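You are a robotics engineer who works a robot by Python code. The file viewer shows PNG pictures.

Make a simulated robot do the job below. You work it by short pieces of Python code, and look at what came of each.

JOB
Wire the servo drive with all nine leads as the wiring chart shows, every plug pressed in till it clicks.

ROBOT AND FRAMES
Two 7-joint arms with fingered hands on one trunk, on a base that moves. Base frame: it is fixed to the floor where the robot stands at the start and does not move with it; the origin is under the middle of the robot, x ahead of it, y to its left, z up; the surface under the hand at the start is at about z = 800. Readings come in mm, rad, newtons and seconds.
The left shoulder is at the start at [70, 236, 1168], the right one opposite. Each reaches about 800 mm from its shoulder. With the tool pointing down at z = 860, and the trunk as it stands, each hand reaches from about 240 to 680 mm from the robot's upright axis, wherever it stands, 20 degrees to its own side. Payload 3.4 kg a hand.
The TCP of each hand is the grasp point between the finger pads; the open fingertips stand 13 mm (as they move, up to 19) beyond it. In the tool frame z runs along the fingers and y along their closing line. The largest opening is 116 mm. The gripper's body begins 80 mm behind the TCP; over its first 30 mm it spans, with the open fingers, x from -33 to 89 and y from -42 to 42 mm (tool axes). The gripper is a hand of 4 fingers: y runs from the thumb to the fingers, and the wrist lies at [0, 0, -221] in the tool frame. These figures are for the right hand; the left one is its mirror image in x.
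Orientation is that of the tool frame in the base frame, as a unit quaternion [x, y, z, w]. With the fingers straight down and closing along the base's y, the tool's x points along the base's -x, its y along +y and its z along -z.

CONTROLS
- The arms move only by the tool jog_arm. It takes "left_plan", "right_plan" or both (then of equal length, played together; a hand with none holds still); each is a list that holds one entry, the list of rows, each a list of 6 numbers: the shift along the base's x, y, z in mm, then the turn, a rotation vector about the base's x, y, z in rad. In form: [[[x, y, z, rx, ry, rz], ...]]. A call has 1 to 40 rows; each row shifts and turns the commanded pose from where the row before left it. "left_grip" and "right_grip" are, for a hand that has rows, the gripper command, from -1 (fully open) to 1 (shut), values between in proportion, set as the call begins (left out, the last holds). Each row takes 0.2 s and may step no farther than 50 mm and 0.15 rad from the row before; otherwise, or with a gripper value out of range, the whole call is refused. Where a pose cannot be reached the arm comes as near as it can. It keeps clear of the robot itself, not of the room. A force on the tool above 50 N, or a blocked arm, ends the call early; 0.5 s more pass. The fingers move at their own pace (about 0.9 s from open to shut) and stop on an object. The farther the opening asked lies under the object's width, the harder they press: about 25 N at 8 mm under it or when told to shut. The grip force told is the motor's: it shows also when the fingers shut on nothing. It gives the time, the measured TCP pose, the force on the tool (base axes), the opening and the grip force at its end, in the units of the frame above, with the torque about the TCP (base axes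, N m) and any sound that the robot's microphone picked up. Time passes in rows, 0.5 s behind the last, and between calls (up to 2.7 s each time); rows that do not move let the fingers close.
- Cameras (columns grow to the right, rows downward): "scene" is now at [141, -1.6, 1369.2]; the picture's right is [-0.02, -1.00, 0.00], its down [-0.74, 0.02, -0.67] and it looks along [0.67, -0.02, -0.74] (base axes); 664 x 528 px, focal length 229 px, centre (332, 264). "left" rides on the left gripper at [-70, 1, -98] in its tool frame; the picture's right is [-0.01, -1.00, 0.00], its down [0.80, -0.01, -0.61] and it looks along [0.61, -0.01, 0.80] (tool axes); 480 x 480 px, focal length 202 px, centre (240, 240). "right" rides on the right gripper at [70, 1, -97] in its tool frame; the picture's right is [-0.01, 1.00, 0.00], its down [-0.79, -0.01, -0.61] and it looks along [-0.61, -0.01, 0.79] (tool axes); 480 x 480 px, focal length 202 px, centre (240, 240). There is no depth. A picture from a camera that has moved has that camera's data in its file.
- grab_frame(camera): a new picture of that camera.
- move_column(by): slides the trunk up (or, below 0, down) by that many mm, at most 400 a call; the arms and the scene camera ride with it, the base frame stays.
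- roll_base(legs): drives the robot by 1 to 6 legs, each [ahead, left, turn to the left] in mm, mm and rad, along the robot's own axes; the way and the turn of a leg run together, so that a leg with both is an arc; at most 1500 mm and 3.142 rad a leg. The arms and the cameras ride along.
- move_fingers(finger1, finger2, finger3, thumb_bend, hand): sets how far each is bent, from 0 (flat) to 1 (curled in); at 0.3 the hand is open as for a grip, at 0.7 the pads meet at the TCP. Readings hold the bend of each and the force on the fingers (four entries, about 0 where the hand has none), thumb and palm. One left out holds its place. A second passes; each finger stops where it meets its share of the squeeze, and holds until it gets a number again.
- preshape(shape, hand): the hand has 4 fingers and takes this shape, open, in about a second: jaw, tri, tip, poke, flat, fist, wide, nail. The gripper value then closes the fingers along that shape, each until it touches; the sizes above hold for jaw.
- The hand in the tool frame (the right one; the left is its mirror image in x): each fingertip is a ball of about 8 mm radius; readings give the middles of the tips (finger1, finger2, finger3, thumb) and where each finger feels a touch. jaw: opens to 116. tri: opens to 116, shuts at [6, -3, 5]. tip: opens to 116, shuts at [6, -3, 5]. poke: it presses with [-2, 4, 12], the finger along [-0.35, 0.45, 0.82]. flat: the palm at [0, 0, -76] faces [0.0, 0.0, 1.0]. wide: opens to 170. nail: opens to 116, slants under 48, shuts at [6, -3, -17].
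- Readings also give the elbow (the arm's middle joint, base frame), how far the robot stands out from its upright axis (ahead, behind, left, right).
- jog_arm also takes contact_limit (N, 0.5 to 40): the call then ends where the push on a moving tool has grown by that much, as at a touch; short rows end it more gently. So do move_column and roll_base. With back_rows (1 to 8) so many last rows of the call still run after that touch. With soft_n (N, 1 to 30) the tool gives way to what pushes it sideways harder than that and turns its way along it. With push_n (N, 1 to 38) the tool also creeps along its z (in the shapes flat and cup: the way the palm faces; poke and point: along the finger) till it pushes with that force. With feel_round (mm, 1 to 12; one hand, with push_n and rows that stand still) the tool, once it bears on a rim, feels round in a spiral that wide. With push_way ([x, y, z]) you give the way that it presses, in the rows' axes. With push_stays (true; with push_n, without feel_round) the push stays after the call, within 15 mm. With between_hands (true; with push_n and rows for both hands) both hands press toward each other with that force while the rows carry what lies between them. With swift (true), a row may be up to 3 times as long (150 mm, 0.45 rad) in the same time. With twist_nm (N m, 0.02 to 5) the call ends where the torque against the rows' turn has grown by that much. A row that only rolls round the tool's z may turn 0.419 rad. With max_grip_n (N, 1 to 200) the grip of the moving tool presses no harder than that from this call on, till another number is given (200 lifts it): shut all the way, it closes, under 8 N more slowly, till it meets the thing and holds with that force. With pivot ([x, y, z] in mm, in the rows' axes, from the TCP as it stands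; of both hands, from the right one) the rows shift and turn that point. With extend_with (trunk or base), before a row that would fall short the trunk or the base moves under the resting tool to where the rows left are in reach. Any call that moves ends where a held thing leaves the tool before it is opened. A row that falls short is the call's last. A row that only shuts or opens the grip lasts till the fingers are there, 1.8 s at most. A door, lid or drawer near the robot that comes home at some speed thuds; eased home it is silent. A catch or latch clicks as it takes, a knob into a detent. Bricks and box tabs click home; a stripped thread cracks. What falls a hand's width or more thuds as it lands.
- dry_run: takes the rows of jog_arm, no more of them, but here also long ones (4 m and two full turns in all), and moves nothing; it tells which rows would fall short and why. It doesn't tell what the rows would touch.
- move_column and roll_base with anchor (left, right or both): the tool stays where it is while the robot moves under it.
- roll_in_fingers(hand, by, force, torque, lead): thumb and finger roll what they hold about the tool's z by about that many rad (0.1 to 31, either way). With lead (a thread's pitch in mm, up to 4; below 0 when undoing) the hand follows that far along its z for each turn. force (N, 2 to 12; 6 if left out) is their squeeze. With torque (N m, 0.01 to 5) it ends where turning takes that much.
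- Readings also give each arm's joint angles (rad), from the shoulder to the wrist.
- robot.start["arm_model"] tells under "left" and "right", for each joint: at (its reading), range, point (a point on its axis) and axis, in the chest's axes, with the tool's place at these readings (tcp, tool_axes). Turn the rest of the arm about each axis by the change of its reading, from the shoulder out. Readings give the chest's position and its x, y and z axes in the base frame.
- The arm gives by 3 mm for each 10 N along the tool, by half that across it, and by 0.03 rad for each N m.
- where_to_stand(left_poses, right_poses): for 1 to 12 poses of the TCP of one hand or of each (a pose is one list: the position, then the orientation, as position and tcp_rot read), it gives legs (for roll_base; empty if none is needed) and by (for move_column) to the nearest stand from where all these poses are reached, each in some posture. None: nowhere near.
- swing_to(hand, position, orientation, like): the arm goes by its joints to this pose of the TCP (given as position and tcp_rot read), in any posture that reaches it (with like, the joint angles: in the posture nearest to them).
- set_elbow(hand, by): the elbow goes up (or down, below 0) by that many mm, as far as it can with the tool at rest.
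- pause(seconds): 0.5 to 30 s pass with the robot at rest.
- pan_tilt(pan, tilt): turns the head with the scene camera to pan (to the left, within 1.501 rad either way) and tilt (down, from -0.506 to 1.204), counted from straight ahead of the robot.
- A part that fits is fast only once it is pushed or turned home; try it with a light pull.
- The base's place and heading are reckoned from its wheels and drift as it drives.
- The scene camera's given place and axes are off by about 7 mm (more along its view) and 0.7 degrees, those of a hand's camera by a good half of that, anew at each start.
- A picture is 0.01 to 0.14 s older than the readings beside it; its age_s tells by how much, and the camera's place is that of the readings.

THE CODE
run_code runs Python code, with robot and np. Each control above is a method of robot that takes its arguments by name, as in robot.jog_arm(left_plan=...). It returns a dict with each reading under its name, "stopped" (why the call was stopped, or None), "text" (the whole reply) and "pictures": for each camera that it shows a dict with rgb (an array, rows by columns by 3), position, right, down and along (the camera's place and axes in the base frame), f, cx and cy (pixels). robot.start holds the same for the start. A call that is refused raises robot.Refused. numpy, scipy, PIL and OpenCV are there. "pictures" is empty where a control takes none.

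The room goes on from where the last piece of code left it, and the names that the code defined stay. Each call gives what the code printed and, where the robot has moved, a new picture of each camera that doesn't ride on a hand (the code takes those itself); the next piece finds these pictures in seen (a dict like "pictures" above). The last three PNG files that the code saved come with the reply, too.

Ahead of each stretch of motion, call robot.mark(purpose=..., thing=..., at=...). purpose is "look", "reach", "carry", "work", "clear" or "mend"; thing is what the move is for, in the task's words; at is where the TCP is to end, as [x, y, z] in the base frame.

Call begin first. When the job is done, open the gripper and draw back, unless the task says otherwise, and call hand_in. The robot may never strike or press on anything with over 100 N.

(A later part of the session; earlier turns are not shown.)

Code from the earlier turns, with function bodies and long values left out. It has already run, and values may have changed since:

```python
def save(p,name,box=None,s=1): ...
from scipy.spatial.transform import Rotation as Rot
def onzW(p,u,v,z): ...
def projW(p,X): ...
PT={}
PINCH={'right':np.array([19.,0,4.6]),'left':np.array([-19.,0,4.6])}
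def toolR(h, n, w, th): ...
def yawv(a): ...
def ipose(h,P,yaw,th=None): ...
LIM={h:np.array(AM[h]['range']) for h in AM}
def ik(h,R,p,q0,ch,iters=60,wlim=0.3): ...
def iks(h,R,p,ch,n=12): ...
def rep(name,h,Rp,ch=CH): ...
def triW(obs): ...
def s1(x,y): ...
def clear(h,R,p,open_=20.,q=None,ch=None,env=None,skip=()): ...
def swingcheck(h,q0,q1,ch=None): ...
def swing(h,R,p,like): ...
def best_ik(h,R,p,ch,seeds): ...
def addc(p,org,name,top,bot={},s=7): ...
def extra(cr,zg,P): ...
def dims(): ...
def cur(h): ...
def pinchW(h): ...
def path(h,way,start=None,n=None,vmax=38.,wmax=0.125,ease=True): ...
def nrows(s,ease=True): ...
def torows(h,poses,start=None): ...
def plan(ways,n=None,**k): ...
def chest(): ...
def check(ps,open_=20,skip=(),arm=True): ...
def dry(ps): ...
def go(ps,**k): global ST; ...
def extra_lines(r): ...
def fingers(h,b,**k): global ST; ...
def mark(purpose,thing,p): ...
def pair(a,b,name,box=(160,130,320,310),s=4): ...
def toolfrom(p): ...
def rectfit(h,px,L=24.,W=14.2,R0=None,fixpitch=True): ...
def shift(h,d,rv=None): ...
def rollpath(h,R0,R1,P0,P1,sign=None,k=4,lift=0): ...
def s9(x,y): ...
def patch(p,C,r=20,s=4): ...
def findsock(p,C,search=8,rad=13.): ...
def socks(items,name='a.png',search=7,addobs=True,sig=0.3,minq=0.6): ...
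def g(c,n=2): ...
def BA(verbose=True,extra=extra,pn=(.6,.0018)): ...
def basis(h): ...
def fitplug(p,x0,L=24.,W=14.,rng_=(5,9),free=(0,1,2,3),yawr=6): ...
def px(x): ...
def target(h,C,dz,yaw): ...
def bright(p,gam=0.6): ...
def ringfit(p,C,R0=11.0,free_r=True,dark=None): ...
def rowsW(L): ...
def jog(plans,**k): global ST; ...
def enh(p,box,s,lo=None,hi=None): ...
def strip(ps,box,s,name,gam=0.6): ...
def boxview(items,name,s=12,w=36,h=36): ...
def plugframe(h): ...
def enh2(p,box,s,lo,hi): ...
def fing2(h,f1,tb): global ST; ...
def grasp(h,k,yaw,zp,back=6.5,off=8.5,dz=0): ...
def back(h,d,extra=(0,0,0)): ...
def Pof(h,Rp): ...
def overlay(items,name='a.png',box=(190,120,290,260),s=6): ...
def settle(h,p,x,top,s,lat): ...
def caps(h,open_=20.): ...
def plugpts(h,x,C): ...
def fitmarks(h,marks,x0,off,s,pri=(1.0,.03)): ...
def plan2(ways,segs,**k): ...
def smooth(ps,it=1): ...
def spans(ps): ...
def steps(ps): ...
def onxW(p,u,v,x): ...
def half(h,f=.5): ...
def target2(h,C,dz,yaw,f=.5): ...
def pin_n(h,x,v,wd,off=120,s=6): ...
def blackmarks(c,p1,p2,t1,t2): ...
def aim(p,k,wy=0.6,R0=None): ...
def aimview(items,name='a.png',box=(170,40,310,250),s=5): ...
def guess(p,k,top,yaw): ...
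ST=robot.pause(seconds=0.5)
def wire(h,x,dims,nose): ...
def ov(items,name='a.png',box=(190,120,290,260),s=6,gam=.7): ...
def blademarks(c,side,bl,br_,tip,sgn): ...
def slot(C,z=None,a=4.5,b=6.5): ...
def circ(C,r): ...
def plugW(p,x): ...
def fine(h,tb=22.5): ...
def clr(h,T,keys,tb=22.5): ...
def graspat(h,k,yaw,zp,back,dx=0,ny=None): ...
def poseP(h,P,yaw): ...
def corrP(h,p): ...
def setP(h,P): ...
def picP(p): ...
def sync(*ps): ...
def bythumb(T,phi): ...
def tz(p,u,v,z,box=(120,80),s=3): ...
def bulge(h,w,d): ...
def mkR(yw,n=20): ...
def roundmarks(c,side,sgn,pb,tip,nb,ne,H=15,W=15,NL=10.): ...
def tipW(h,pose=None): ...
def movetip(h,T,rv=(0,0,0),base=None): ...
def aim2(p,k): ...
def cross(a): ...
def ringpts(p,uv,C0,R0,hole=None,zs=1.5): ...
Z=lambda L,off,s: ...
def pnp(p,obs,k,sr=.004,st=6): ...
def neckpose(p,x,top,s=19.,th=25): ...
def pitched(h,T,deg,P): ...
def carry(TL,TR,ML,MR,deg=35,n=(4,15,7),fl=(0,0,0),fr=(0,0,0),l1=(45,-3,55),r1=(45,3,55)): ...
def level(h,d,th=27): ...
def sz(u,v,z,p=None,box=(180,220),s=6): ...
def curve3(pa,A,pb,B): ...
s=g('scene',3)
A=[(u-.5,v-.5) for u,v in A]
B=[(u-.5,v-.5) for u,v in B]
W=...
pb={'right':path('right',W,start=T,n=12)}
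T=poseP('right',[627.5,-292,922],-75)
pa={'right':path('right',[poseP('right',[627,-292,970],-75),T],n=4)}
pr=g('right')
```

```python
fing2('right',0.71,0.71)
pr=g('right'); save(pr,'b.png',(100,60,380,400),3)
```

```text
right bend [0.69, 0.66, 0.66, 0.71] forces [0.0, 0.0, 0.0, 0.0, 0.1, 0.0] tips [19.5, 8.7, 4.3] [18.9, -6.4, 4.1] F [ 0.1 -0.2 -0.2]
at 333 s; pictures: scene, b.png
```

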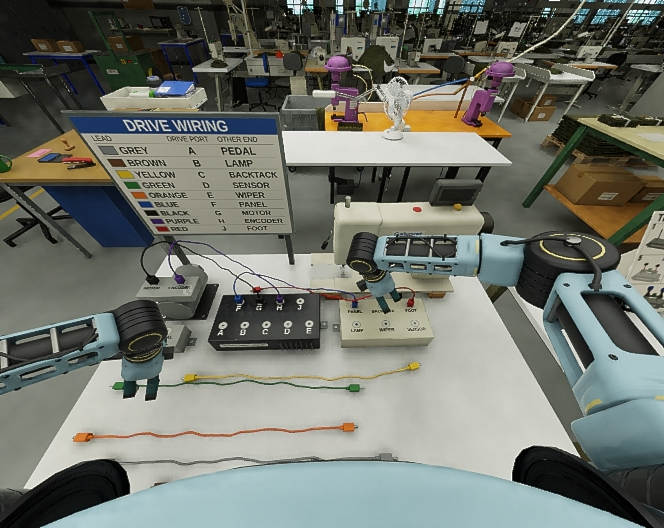

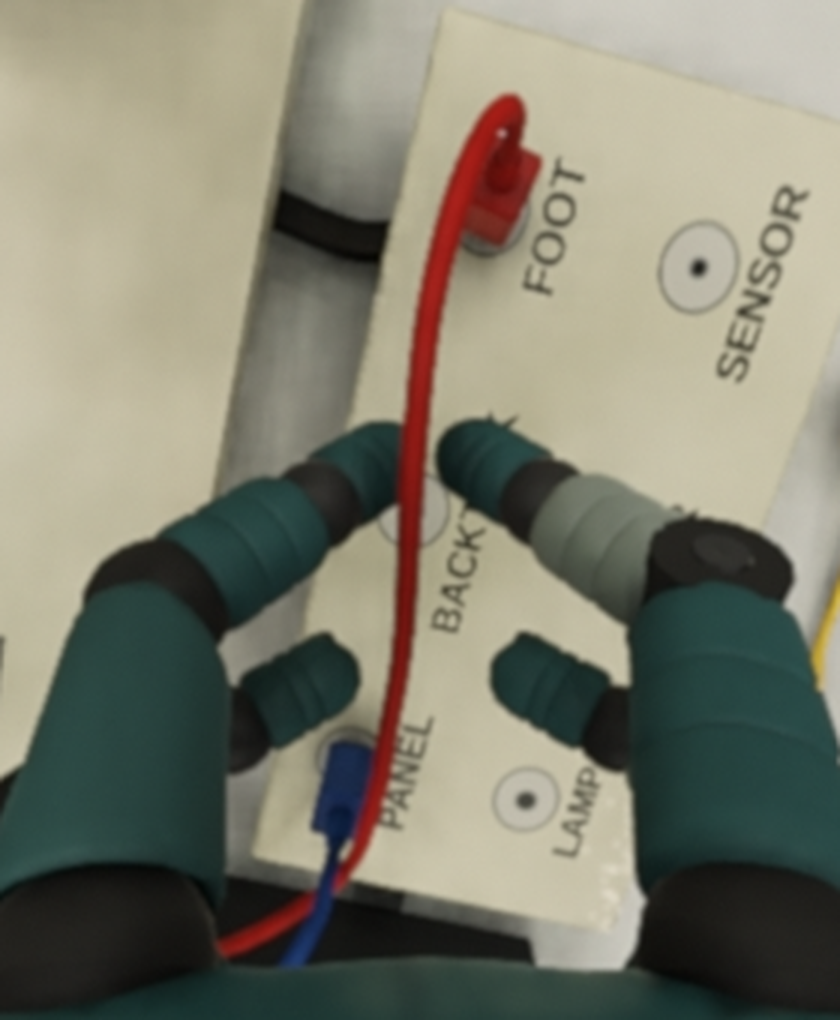

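```python
pr=g('right',3); save(pr,'b.png',(180,160,320,320),6)
```

```text
at 333 s; pictures: b.png
```

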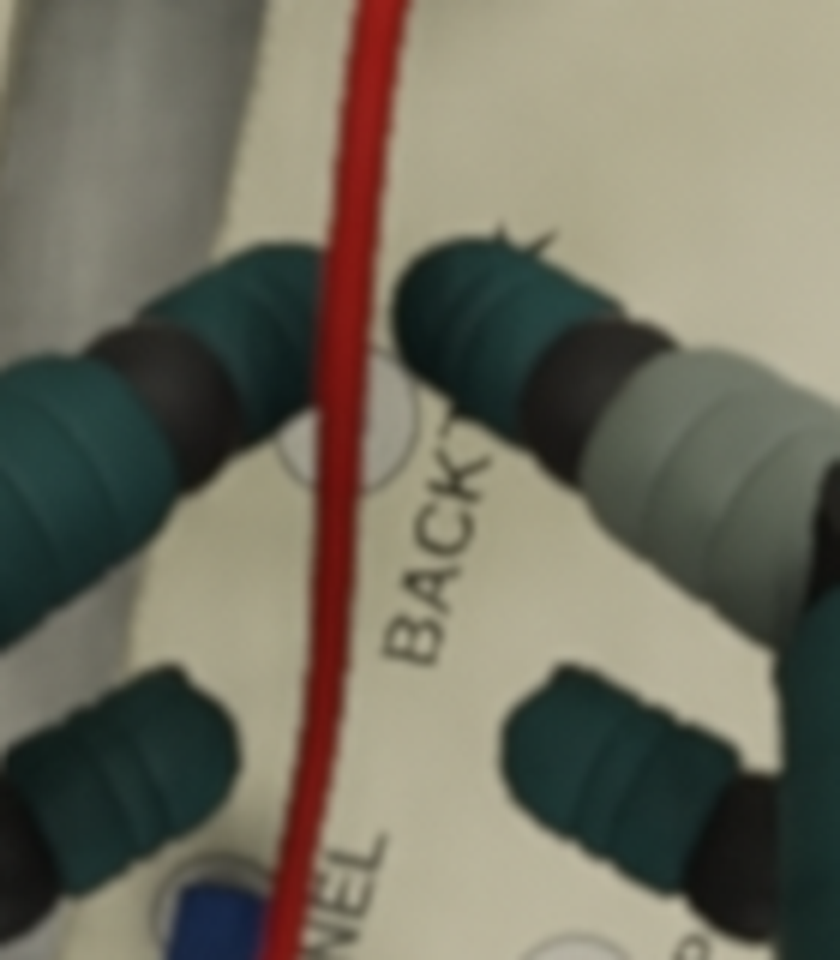

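```python
fing2('right',0.73,0.72)
pr=g('right',2); save(pr,'b.png',(180,160,320,320),5)
print(ST['right_grip_force'],ST['right_opening'])
```

```text
right bend [0.71, 0.66, 0.66, 0.71] forces [0.1, 0.1, 0.0, 0.0, 0.0, 0.0] tips [19.0, 7.2, 2.9] [18.9, -6.4, 4.1] F [-0.4  0.1  0.1]
0.0 0.2
at 333 s; pictures: scene, b.png
```

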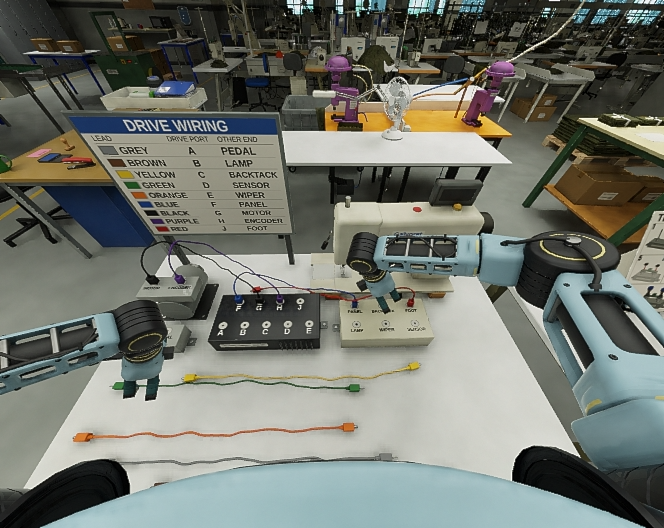

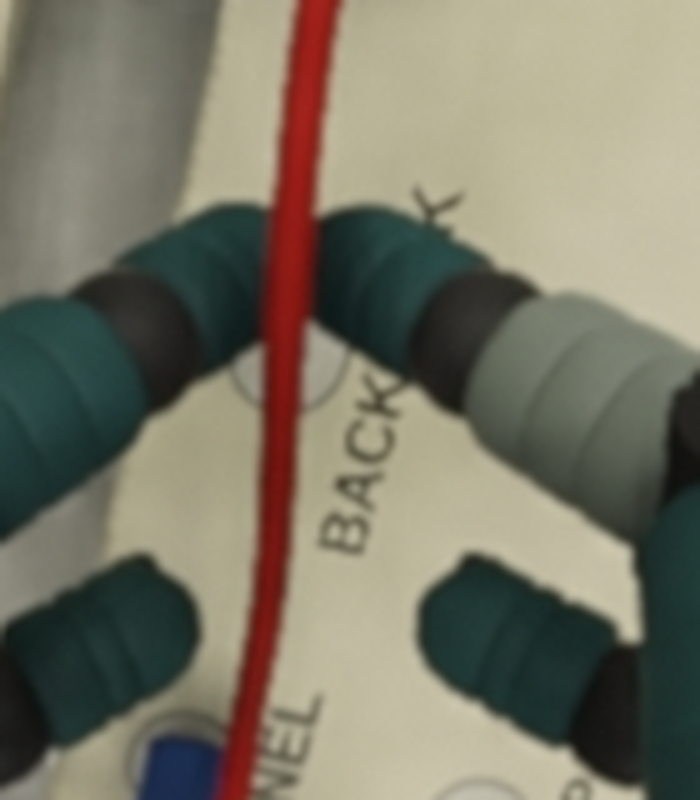

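```python
W=[poseP('right',[590,-275,918],-80),poseP('right',[530,-215,905],-90),poseP('right',[478,-152,886],-100),poseP('right',[436,-128,868],-108)]
pb={'right':path('right',W,n=12)}
check(pb,0); 
mark('mend','red lead: draw the fallen plug out through the gap by its cord',W[-1][1])
go(pb,contact_limit=4)
s=g('scene',3); pr=g('right')
save(s,'a.png',(200,230,480,420),4)
save(pr,'b.png',None,2)
```

```text
right 12 rows; clearance (20.1, 'drive', 'spare', 11) margin 0.38 err 0.0 [1.36, -0.03, -1.96, 1.55, 1.52, -1.59, -1.2]
STOPPED stopped in row 12 (right hand): the force on the tool changed by as much as was asked; the commanded pose now lies on the row's line, as far along as the tool got
right pinch [ 451.  -136.1  872.5] err [14.3 -7.9  4.7] [0.7 0.7 2. ] F [ 1.1 -2.3 -0.1] q [1.25, 0.06, -1.81, 1.58, 1.37, -1.74, -1.27]
  > stopped in row 12 (right hand): the force on the tool changed by as much as was asked; the commanded pose now lies on the row's line, as far along as the tool got
at 344 s; pictures: scene, a.png, b.png
```

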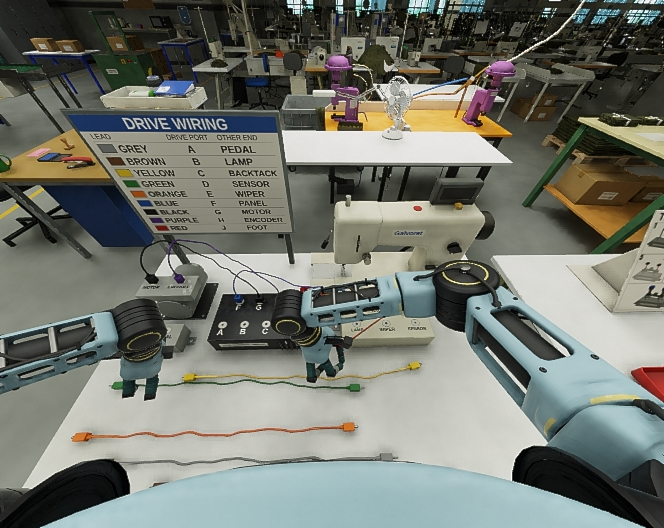

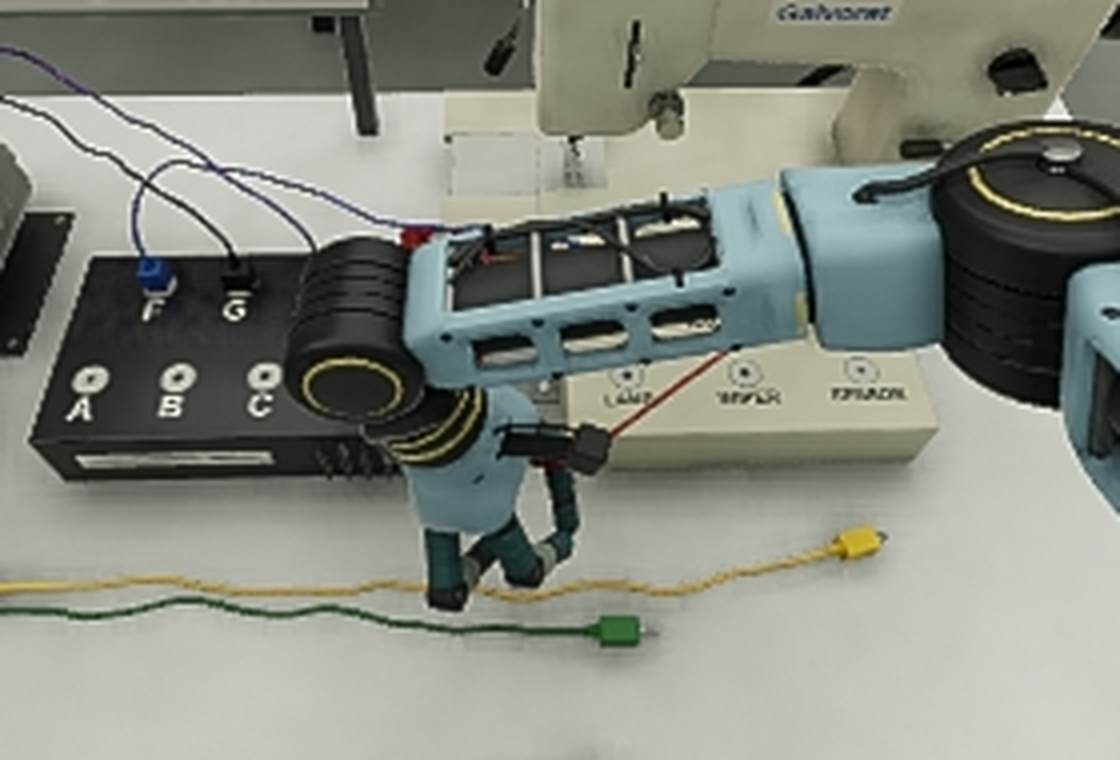

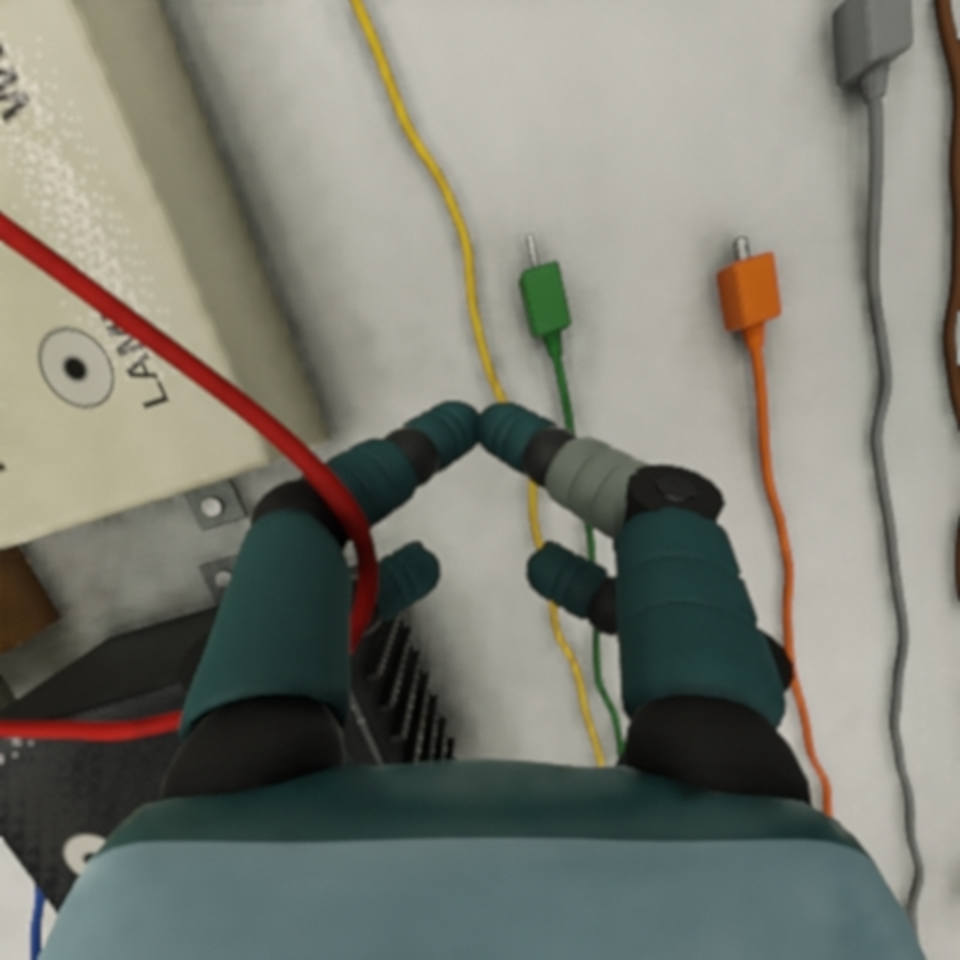

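```python
s=g('scene',6); pl=g('left',3)
save(s,'a.png',(280,270,360,320),12)
save(pl,'b.png',None,2)
print(onzW(s,303.5,289,808),onzW(s,303.5,289,840),onzW(s,303.5,289,870))
```

```text
[724.  -20.9 808. ] [701.4 -24.7 840. ] [680.1 -28.2 870. ]
at 344 s; pictures: a.png, b.png
```

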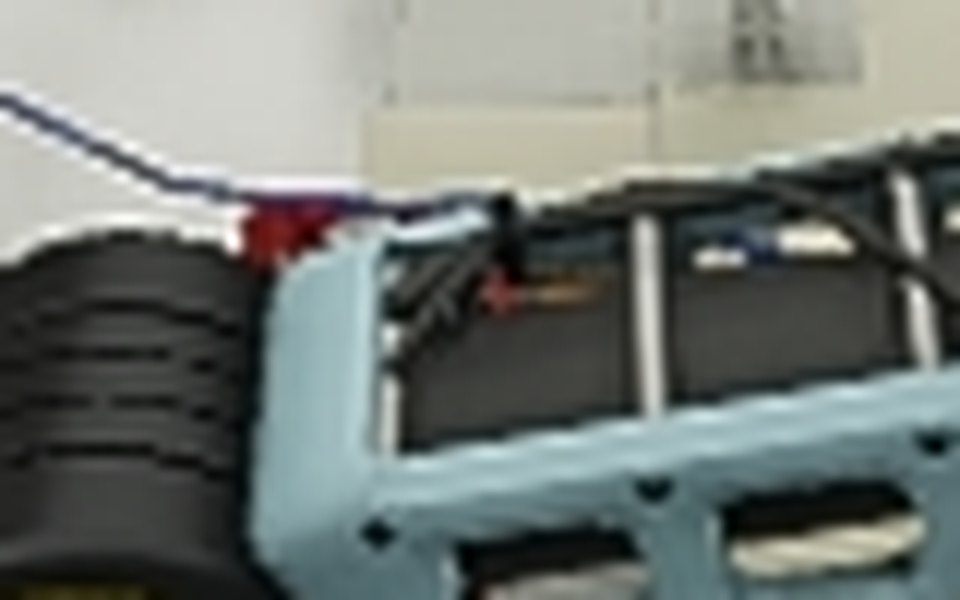

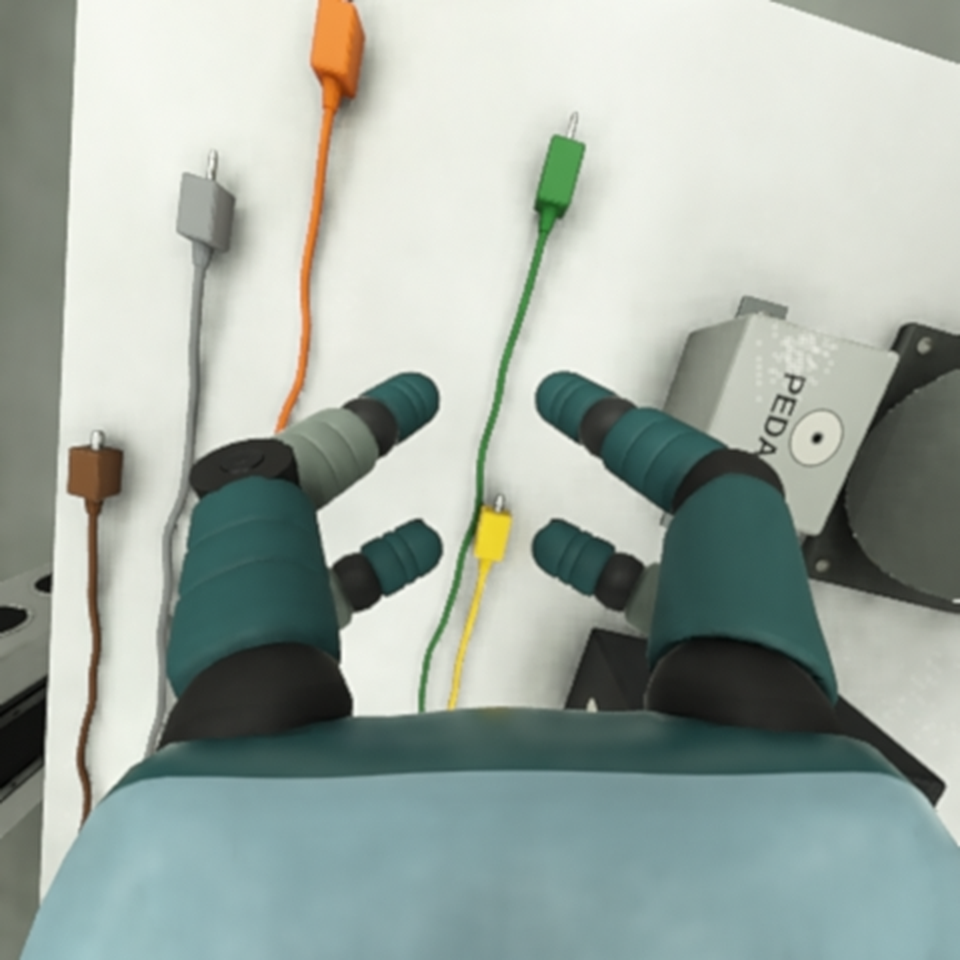

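```python
print(LIM['right'].round(2).tolist(),chest())
def rp(P,yaw,th,lean=0):
    R=toolR('right',yawv(yaw),[0,0,1],np.radians(th)); R=Rot.from_rotvec([0,np.radians(-lean),0]).as_matrix()@R
    return R,np.array(P,float)-R@PINCH['right']
for th,lean,yw in [(25,0,-90),(0,20,-90),(0,35,-90),(-15,25,-90),(-25,20,-80),(-25,0,-80),(10,35,-90)]:
    W=[rp([500,-130,950],-100,25*.6+th*.4,lean*.4),rp([575,-108,1035],-94,25*.25+th*.75,lean*.75),rp([612,-30,1130],yw,th,lean)]
    pb={'right':path('right',W,n=14)}
    print(th,lean,W[-1][0][:,2].round(2)); check(pb,0)
```

```text
[[-1.15, 2.97], [-0.4, 2.57], [-2.57, 2.57], [0.03, 2.51], [-2.86, 2.86], [-2.01, 2.01], [-3.0, 3.0]] [ 137.3  -97.8 1247.5]
25 0 [ 0.  -0.4 -0.9]
right 14 rows; clearance (26.0, 'drive', 'spare', 0) margin 0.02 err 102.3 [1.84, -0.38, -1.77, 0.56, 1.74, -1.98, -2.15]
0 20 [ 0.3  0.  -0.9]
right 14 rows; clearance (28.0, 'drive', 'spare', 0) margin 0.35 err 0.0 [1.92, 0.0, -1.65, 1.44, 1.59, -1.49, -1.71]
0 35 [ 0.6  0.  -0.8]
right 14 rows; clearance (27.4, 'drive', 'spare', 0) margin 0.35 err 0.0 [1.96, 0.03, -1.71, 1.66, 1.34, -1.45, -1.48]
-15 25 [ 0.4  0.3 -0.9]
right 14 rows; clearance (27.1, 'drive', 'spare', 0) margin 0.36 err 0.0 [1.83, 0.24, -1.57, 1.73, 1.42, -1.3, -1.65]
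-25 20 [ 0.2  0.4 -0.9]
right 14 rows; clearance (26.6, 'drive', 'spare', 0) margin 0.36 err 0.0 [1.73, 0.33, -1.48, 1.7, 1.57, -1.22, -1.99]
-25 0 [-0.1  0.4 -0.9]
right 14 rows; clearance (27.0, 'drive', 'spare', 0) margin 0.36 err 0.0 [1.66, 0.21, -1.4, 1.34, 1.86, -1.42, -2.17]
10 35 [ 0.6 -0.2 -0.8]
right 14 rows; clearance (27.9, 'drive', 'spare', 0) margin 0.27 err 0.0 [2.01, -0.13, -1.77, 1.49, 1.43, -1.56, -1.49]
at 344 s; pictures: none, as the robot has not moved
```

```python
W=[rp([470,-135,915],-104,21,3),rp([510,-128,965],-100,13,8),rp([575,-108,1035],-94,3,15)]
pb={'right':path('right',W,n=9)}; check(pb,0)
E=rp([612,-40,1125],-90,-5,20)
mark('mend','red lead: lift the fallen plug out by its cord',E[1])
go(pb)
s=g('scene',3); pr=g('right')
save(s,'a.png',(240,220,440,350),5)
save(pr,'b.png',None,2)
```

```text
right 9 rows; clearance (29.3, 'drive', 'spare', 0) margin 0.35 err 0.0 [1.78, 0.25, -1.76, 1.79, 1.48, -1.44, -1.52]
STOPPED stopped in row 6 (right hand): the held thing left the tool; the commanded pose is now the measured one
right pinch [ 487.1 -129.2  943.4] err [-84.1 -21.2 -95.9] [-11.6  10.4 -10.4] F [ 0.2 -0.2 -0.4] q [1.39, 0.17, -1.69, 1.79, 1.33, -1.75, -1.27]
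  > stopped in row 6 (right hand): the held thing left the tool; the commanded pose is now the measured one
at 346 s; pictures: scene, a.png, b.png
```

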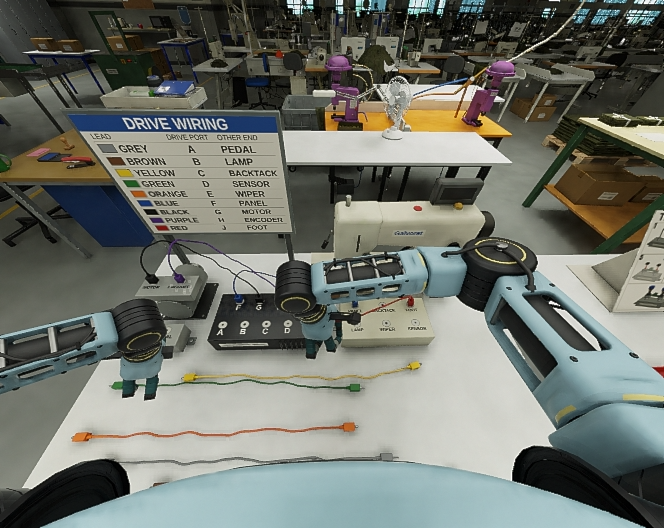

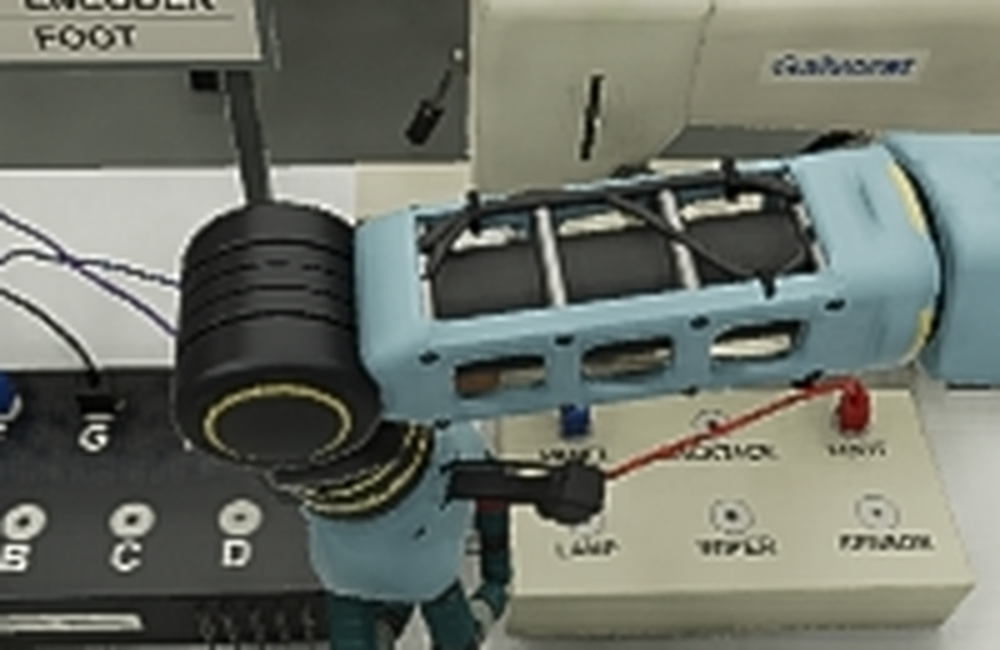

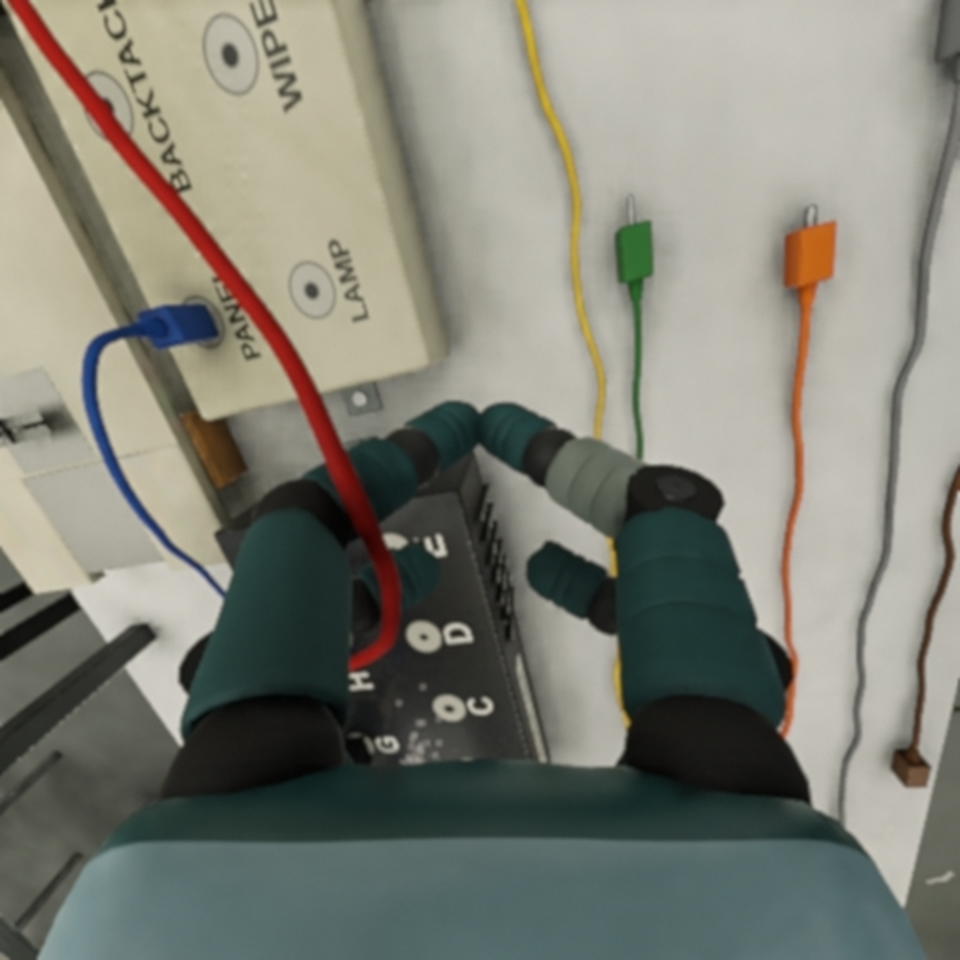

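```python
W=[rp([525,-124,985],-98,11,10),rp([578,-105,1040],-94,3,15)]
pb={'right':path('right',W,n=5)}; check(pb,0)
go(pb)
s=g('scene',3); pr=g('right')
save(s,'a.png',(240,200,440,330),5)
save(pr,'b.png',None,2)
```

```text
right 5 rows; clearance (90.6, 'mach', 'tip', 0) margin 0.37 err 0.0 [1.77, 0.24, -1.73, 1.77, 1.48, -1.46, -1.53]
right pinch [ 577.5 -105.7 1039.9] err [-0.5 -0.7 -0.2] [-0.3  0.3 -0.2] F [-0.2 -1.3 -0.4] q [1.54, 0.26, -1.51, 1.78, 1.3, -1.67, -1.56]
at 348 s; pictures: scene, a.png, b.png
```

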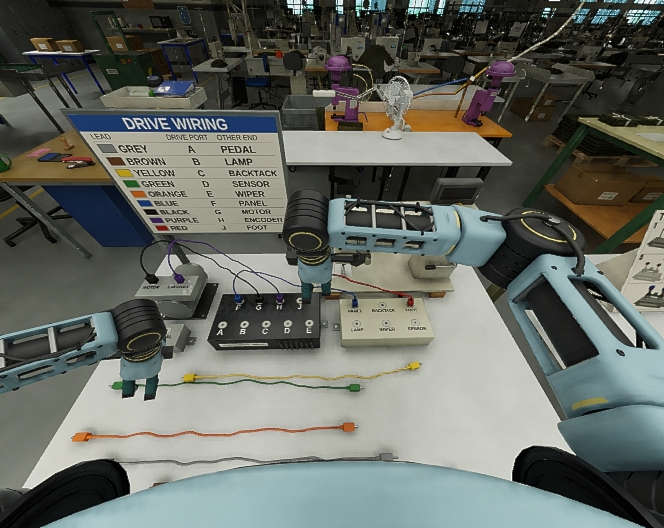

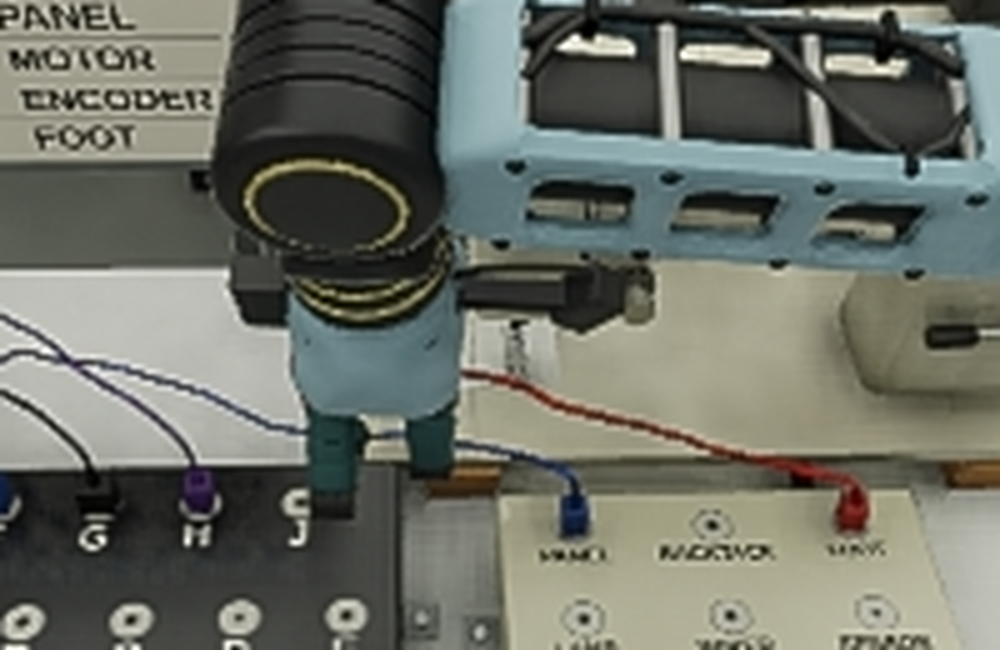

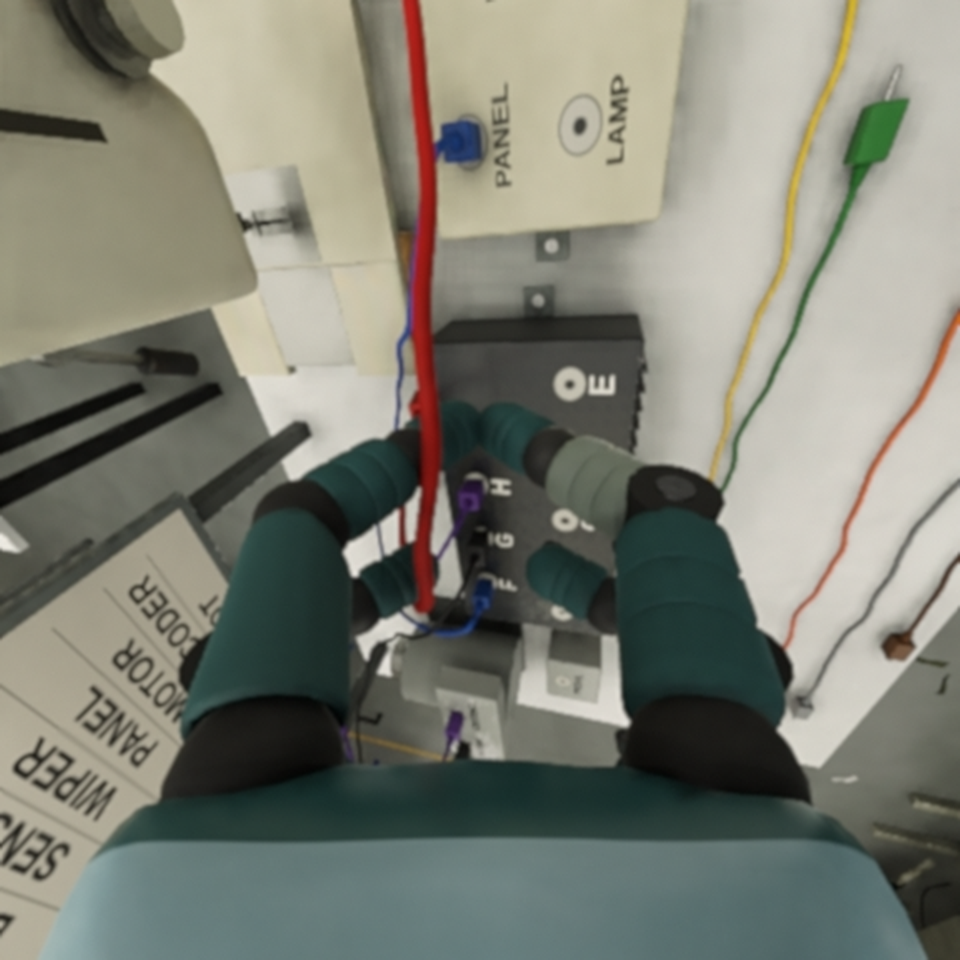

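```python
print(onzW(pr,207,202,815),onzW(pr,207,202,850))
E=rp([622,-62,1125],-90,0,20)
pb={'right':path('right',[rp([606,-92,1075],-92,2,17),E],n=6)}; check(pb,0)
go(pb,contact_limit=5)
s=g('scene',3); pr=g('right')
save(s,'a.png',(240,200,440,330),5)
save(pr,'b.png',None,2)
```

```text
[708.3  -9.4 815. ] [690.9 -25.2 850. ]
right 6 rows; clearance (89.9, 'head', 'fing', 2) margin 0.42 err 0.0 [1.91, 0.11, -1.66, 1.53, 1.56, -1.48, -1.73]
STOPPED stopped in row 5 (right hand): the force on the tool changed by as much as was asked; the commanded pose now lies on the row's line, as far along as the tool got
right pinch [ 615.3  -80.9 1090.5] err [ -6.1 -18.8 -34.7] [-0.9  1.9 -1.3] F [ 1.1 -2.6 -2.1] q [1.63, 0.18, -1.46, 1.62, 1.31, -1.67, -1.7]
  > stopped in row 5 (right hand): the force on the tool changed by as much as was asked; the commanded pose now lies on the row's line, as far along as the tool got
at 352 s; pictures: scene, a.png, b.png
```

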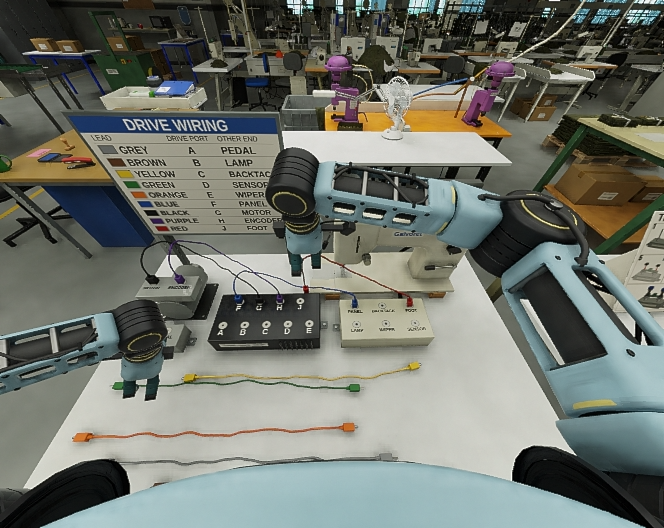

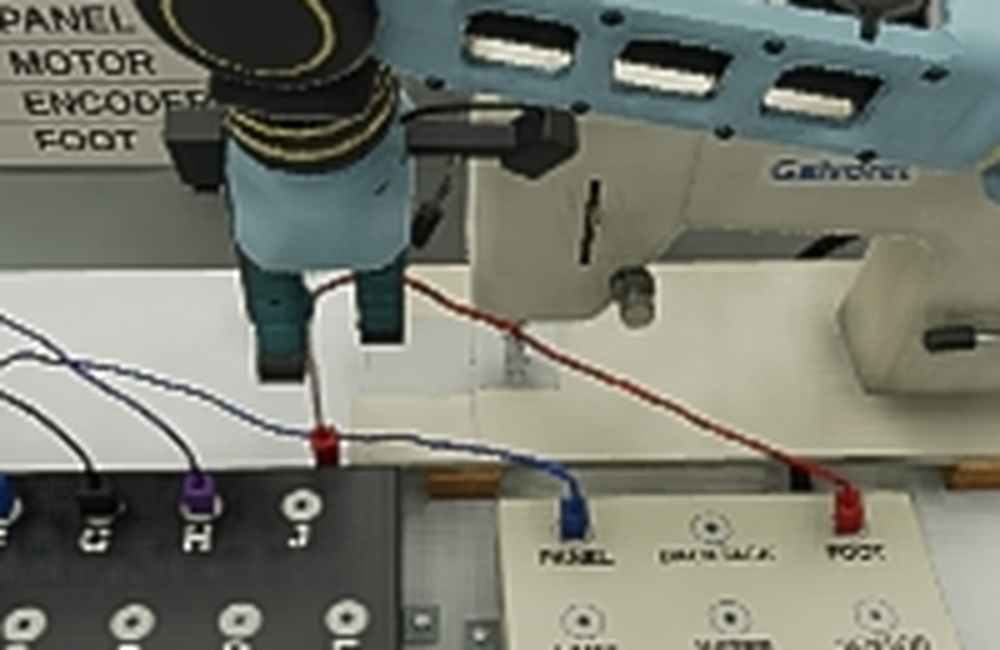

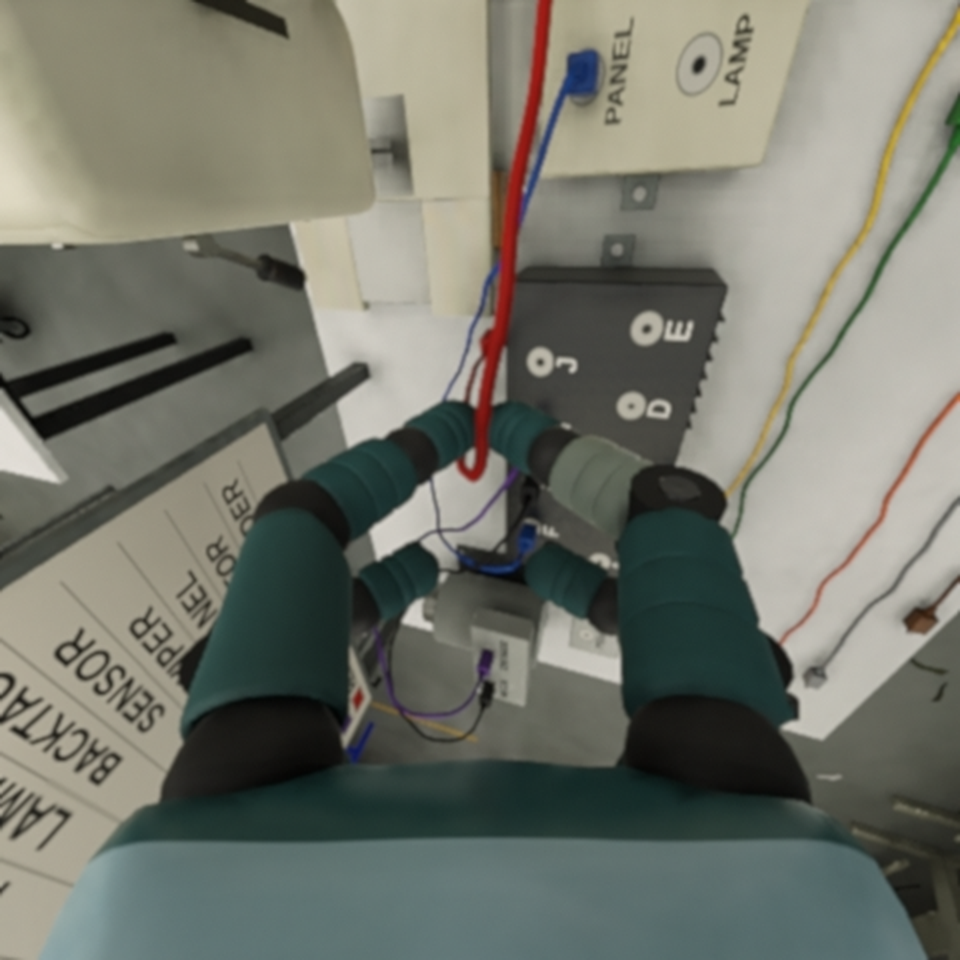

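```python
print(ST['right_fingertips'],ST['right_finger forces'],ST['right_bend'],ST.get('right_touch'))
s=g('scene',6); pr=g('right',4)
save(s,'a.png',(285,245,335,305),14)
save(pr,'b.png',(200,130,290,260),7)
print(triW([(s,304.3,289),(pr,244,171)]), picP(pr))
```

```text
[[19.1, 8.7, 3.3], [-19.7, 21.7, -18.0], [-19.0, -20.0, -16.6], [18.9, -6.4, 4.1]] [0.0, 0.0, 0.0, 0.0, 0.0, 0.1] [0.7, 0.66, 0.66, 0.71] None
[683.7 -32.1 865.4] [ 614.4  -83.  1091.6]
at 356 s; pictures: a.png, b.png
```

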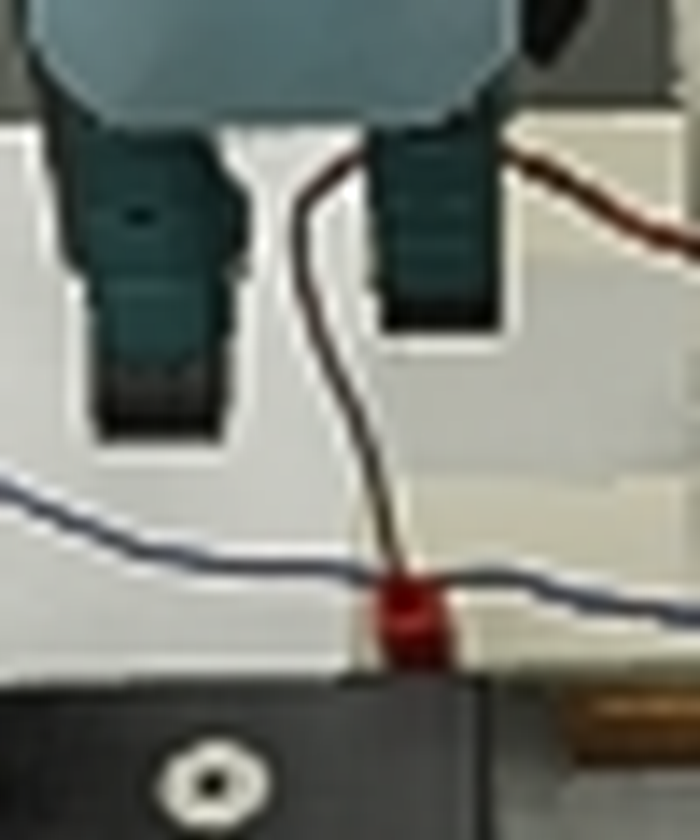

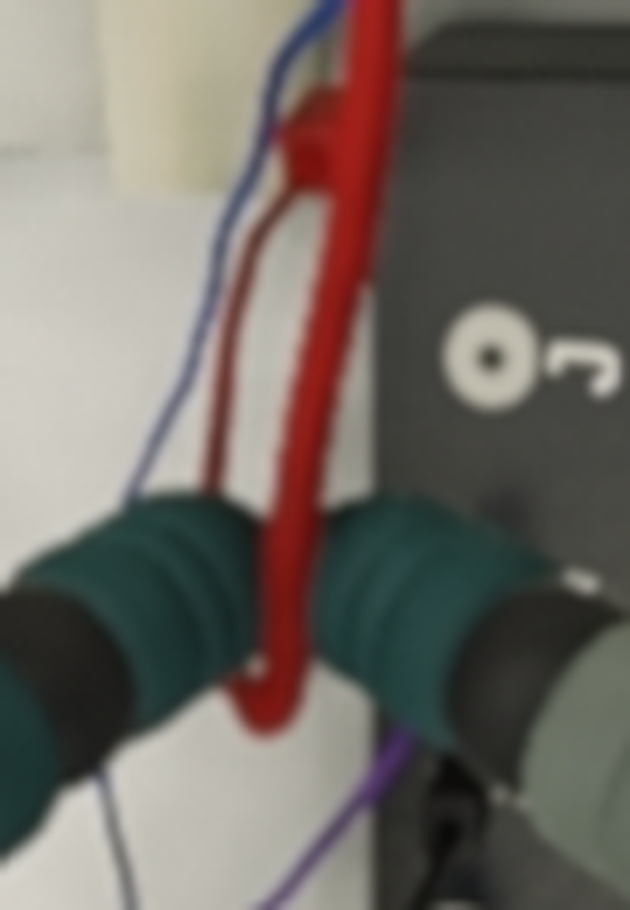

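```python
sync(pr)
E=rp([600,-128,1137],-90,0,20)
pb={'right':path('right',[rp([612,-103,1112],-90,1,19),E],n=5)}; check(pb,0)
go(pb)
s=g('scene',3); pr=g('right')
save(s,'a.png',(260,200,440,330),5)
save(pr,'b.png',None,2)
```

```text
right 5 rows; clearance (91.7, 'head', 'fing', 0) margin 0.42 err 0.0 [1.97, 0.37, -1.67, 1.81, 1.6, -1.48, -1.7]
right pinch [ 601.9 -128.7 1136.3] err [ 1.8 -0.8 -0.6] [ 0.3 -0.2  0.2] F [ 0.  -0.6 -0.9] q [1.68, 0.36, -1.37, 1.82, 1.37, -1.73, -1.72]
at 360 s; pictures: scene, a.png, b.png
```

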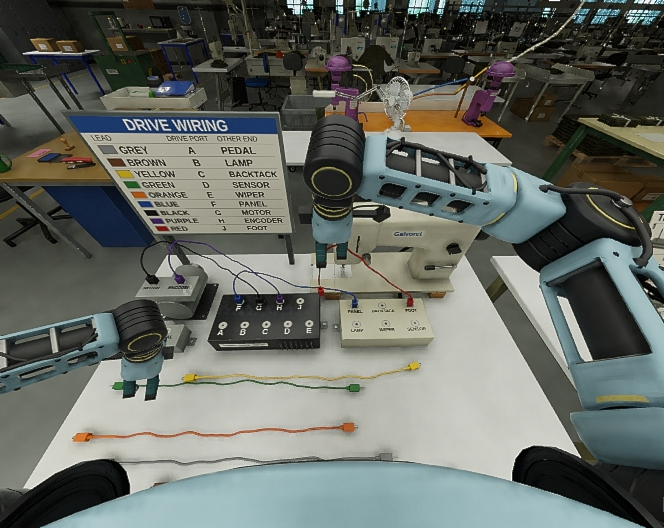

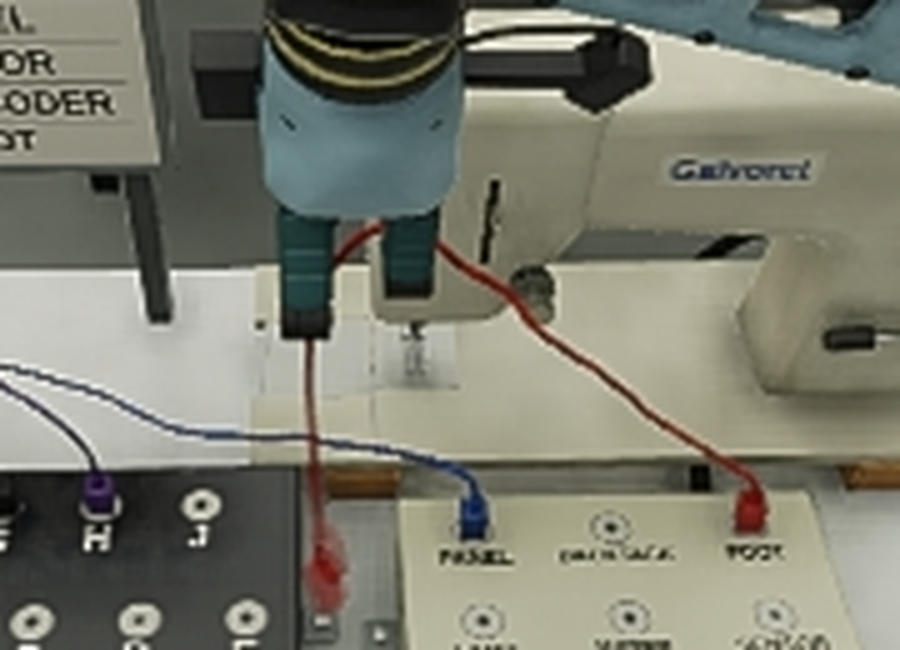

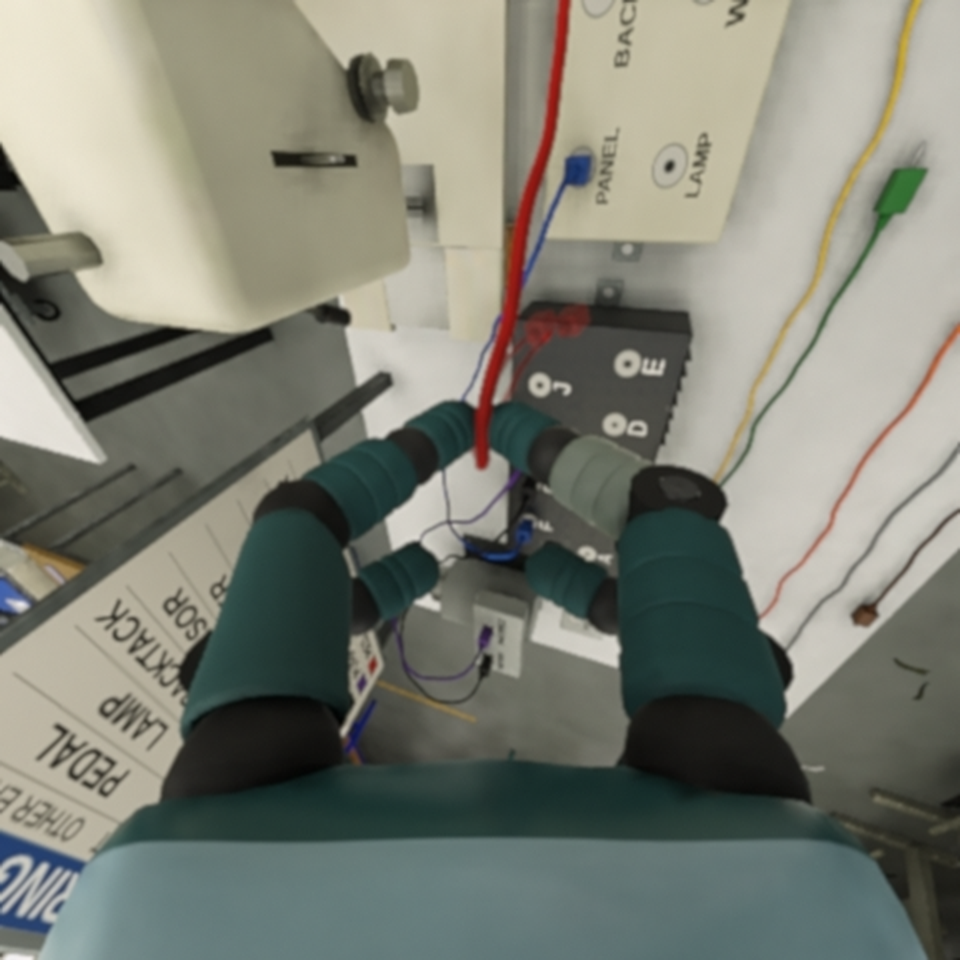

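```python
def redblob(p,box):
    a=p['rgb'][box[1]:box[3],box[0]:box[2]].astype(float); m=((a[...,0]-a[...,1])>45)&((a[...,0]-a[...,2])>45)&(a[...,1]<70)
    import cv2
    m=cv2.morphologyEx(m.astype(np.uint8),cv2.MORPH_OPEN,np.ones((4,4),np.uint8))
    if not m.any(): return None
    v,u=np.nonzero(m); return u.mean()+box[0]-.5,v.mean()+box[1]-.5
for i in range(14):
    r=robot.grab_frame(camera='scene'); p=r['pictures']['scene']; b=redblob(p,(305,275,345,345))
    print(r.get('time'),b)
```

```text
None (np.float64(316.5), np.float64(288.5))
None (np.float64(316.5), np.float64(286.5))
None None
None (np.float64(317.0), np.float64(287.0))
None (np.float64(318.9047619047619), np.float64(293.1190476190476))
None (np.float64(320.1041666666667), np.float64(296.3958333333333))
None (np.float64(321.9107142857143), np.float64(302.98214285714283))
None (np.float64(322.688679245283), np.float64(307.2358490566038))
None (np.float64(324.1875), np.float64(312.2916666666667))
None (np.float64(324.3867924528302), np.float64(314.4433962264151))
None (np.float64(323.635593220339), np.float64(314.99152542372883))
None (np.float64(322.640350877193), np.float64(313.9035087719298))
None (np.float64(320.5), np.float64(310.0))
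None (np.float64(319.5), np.float64(306.5))
at 364 s; pictures: none, as the robot has not moved
```

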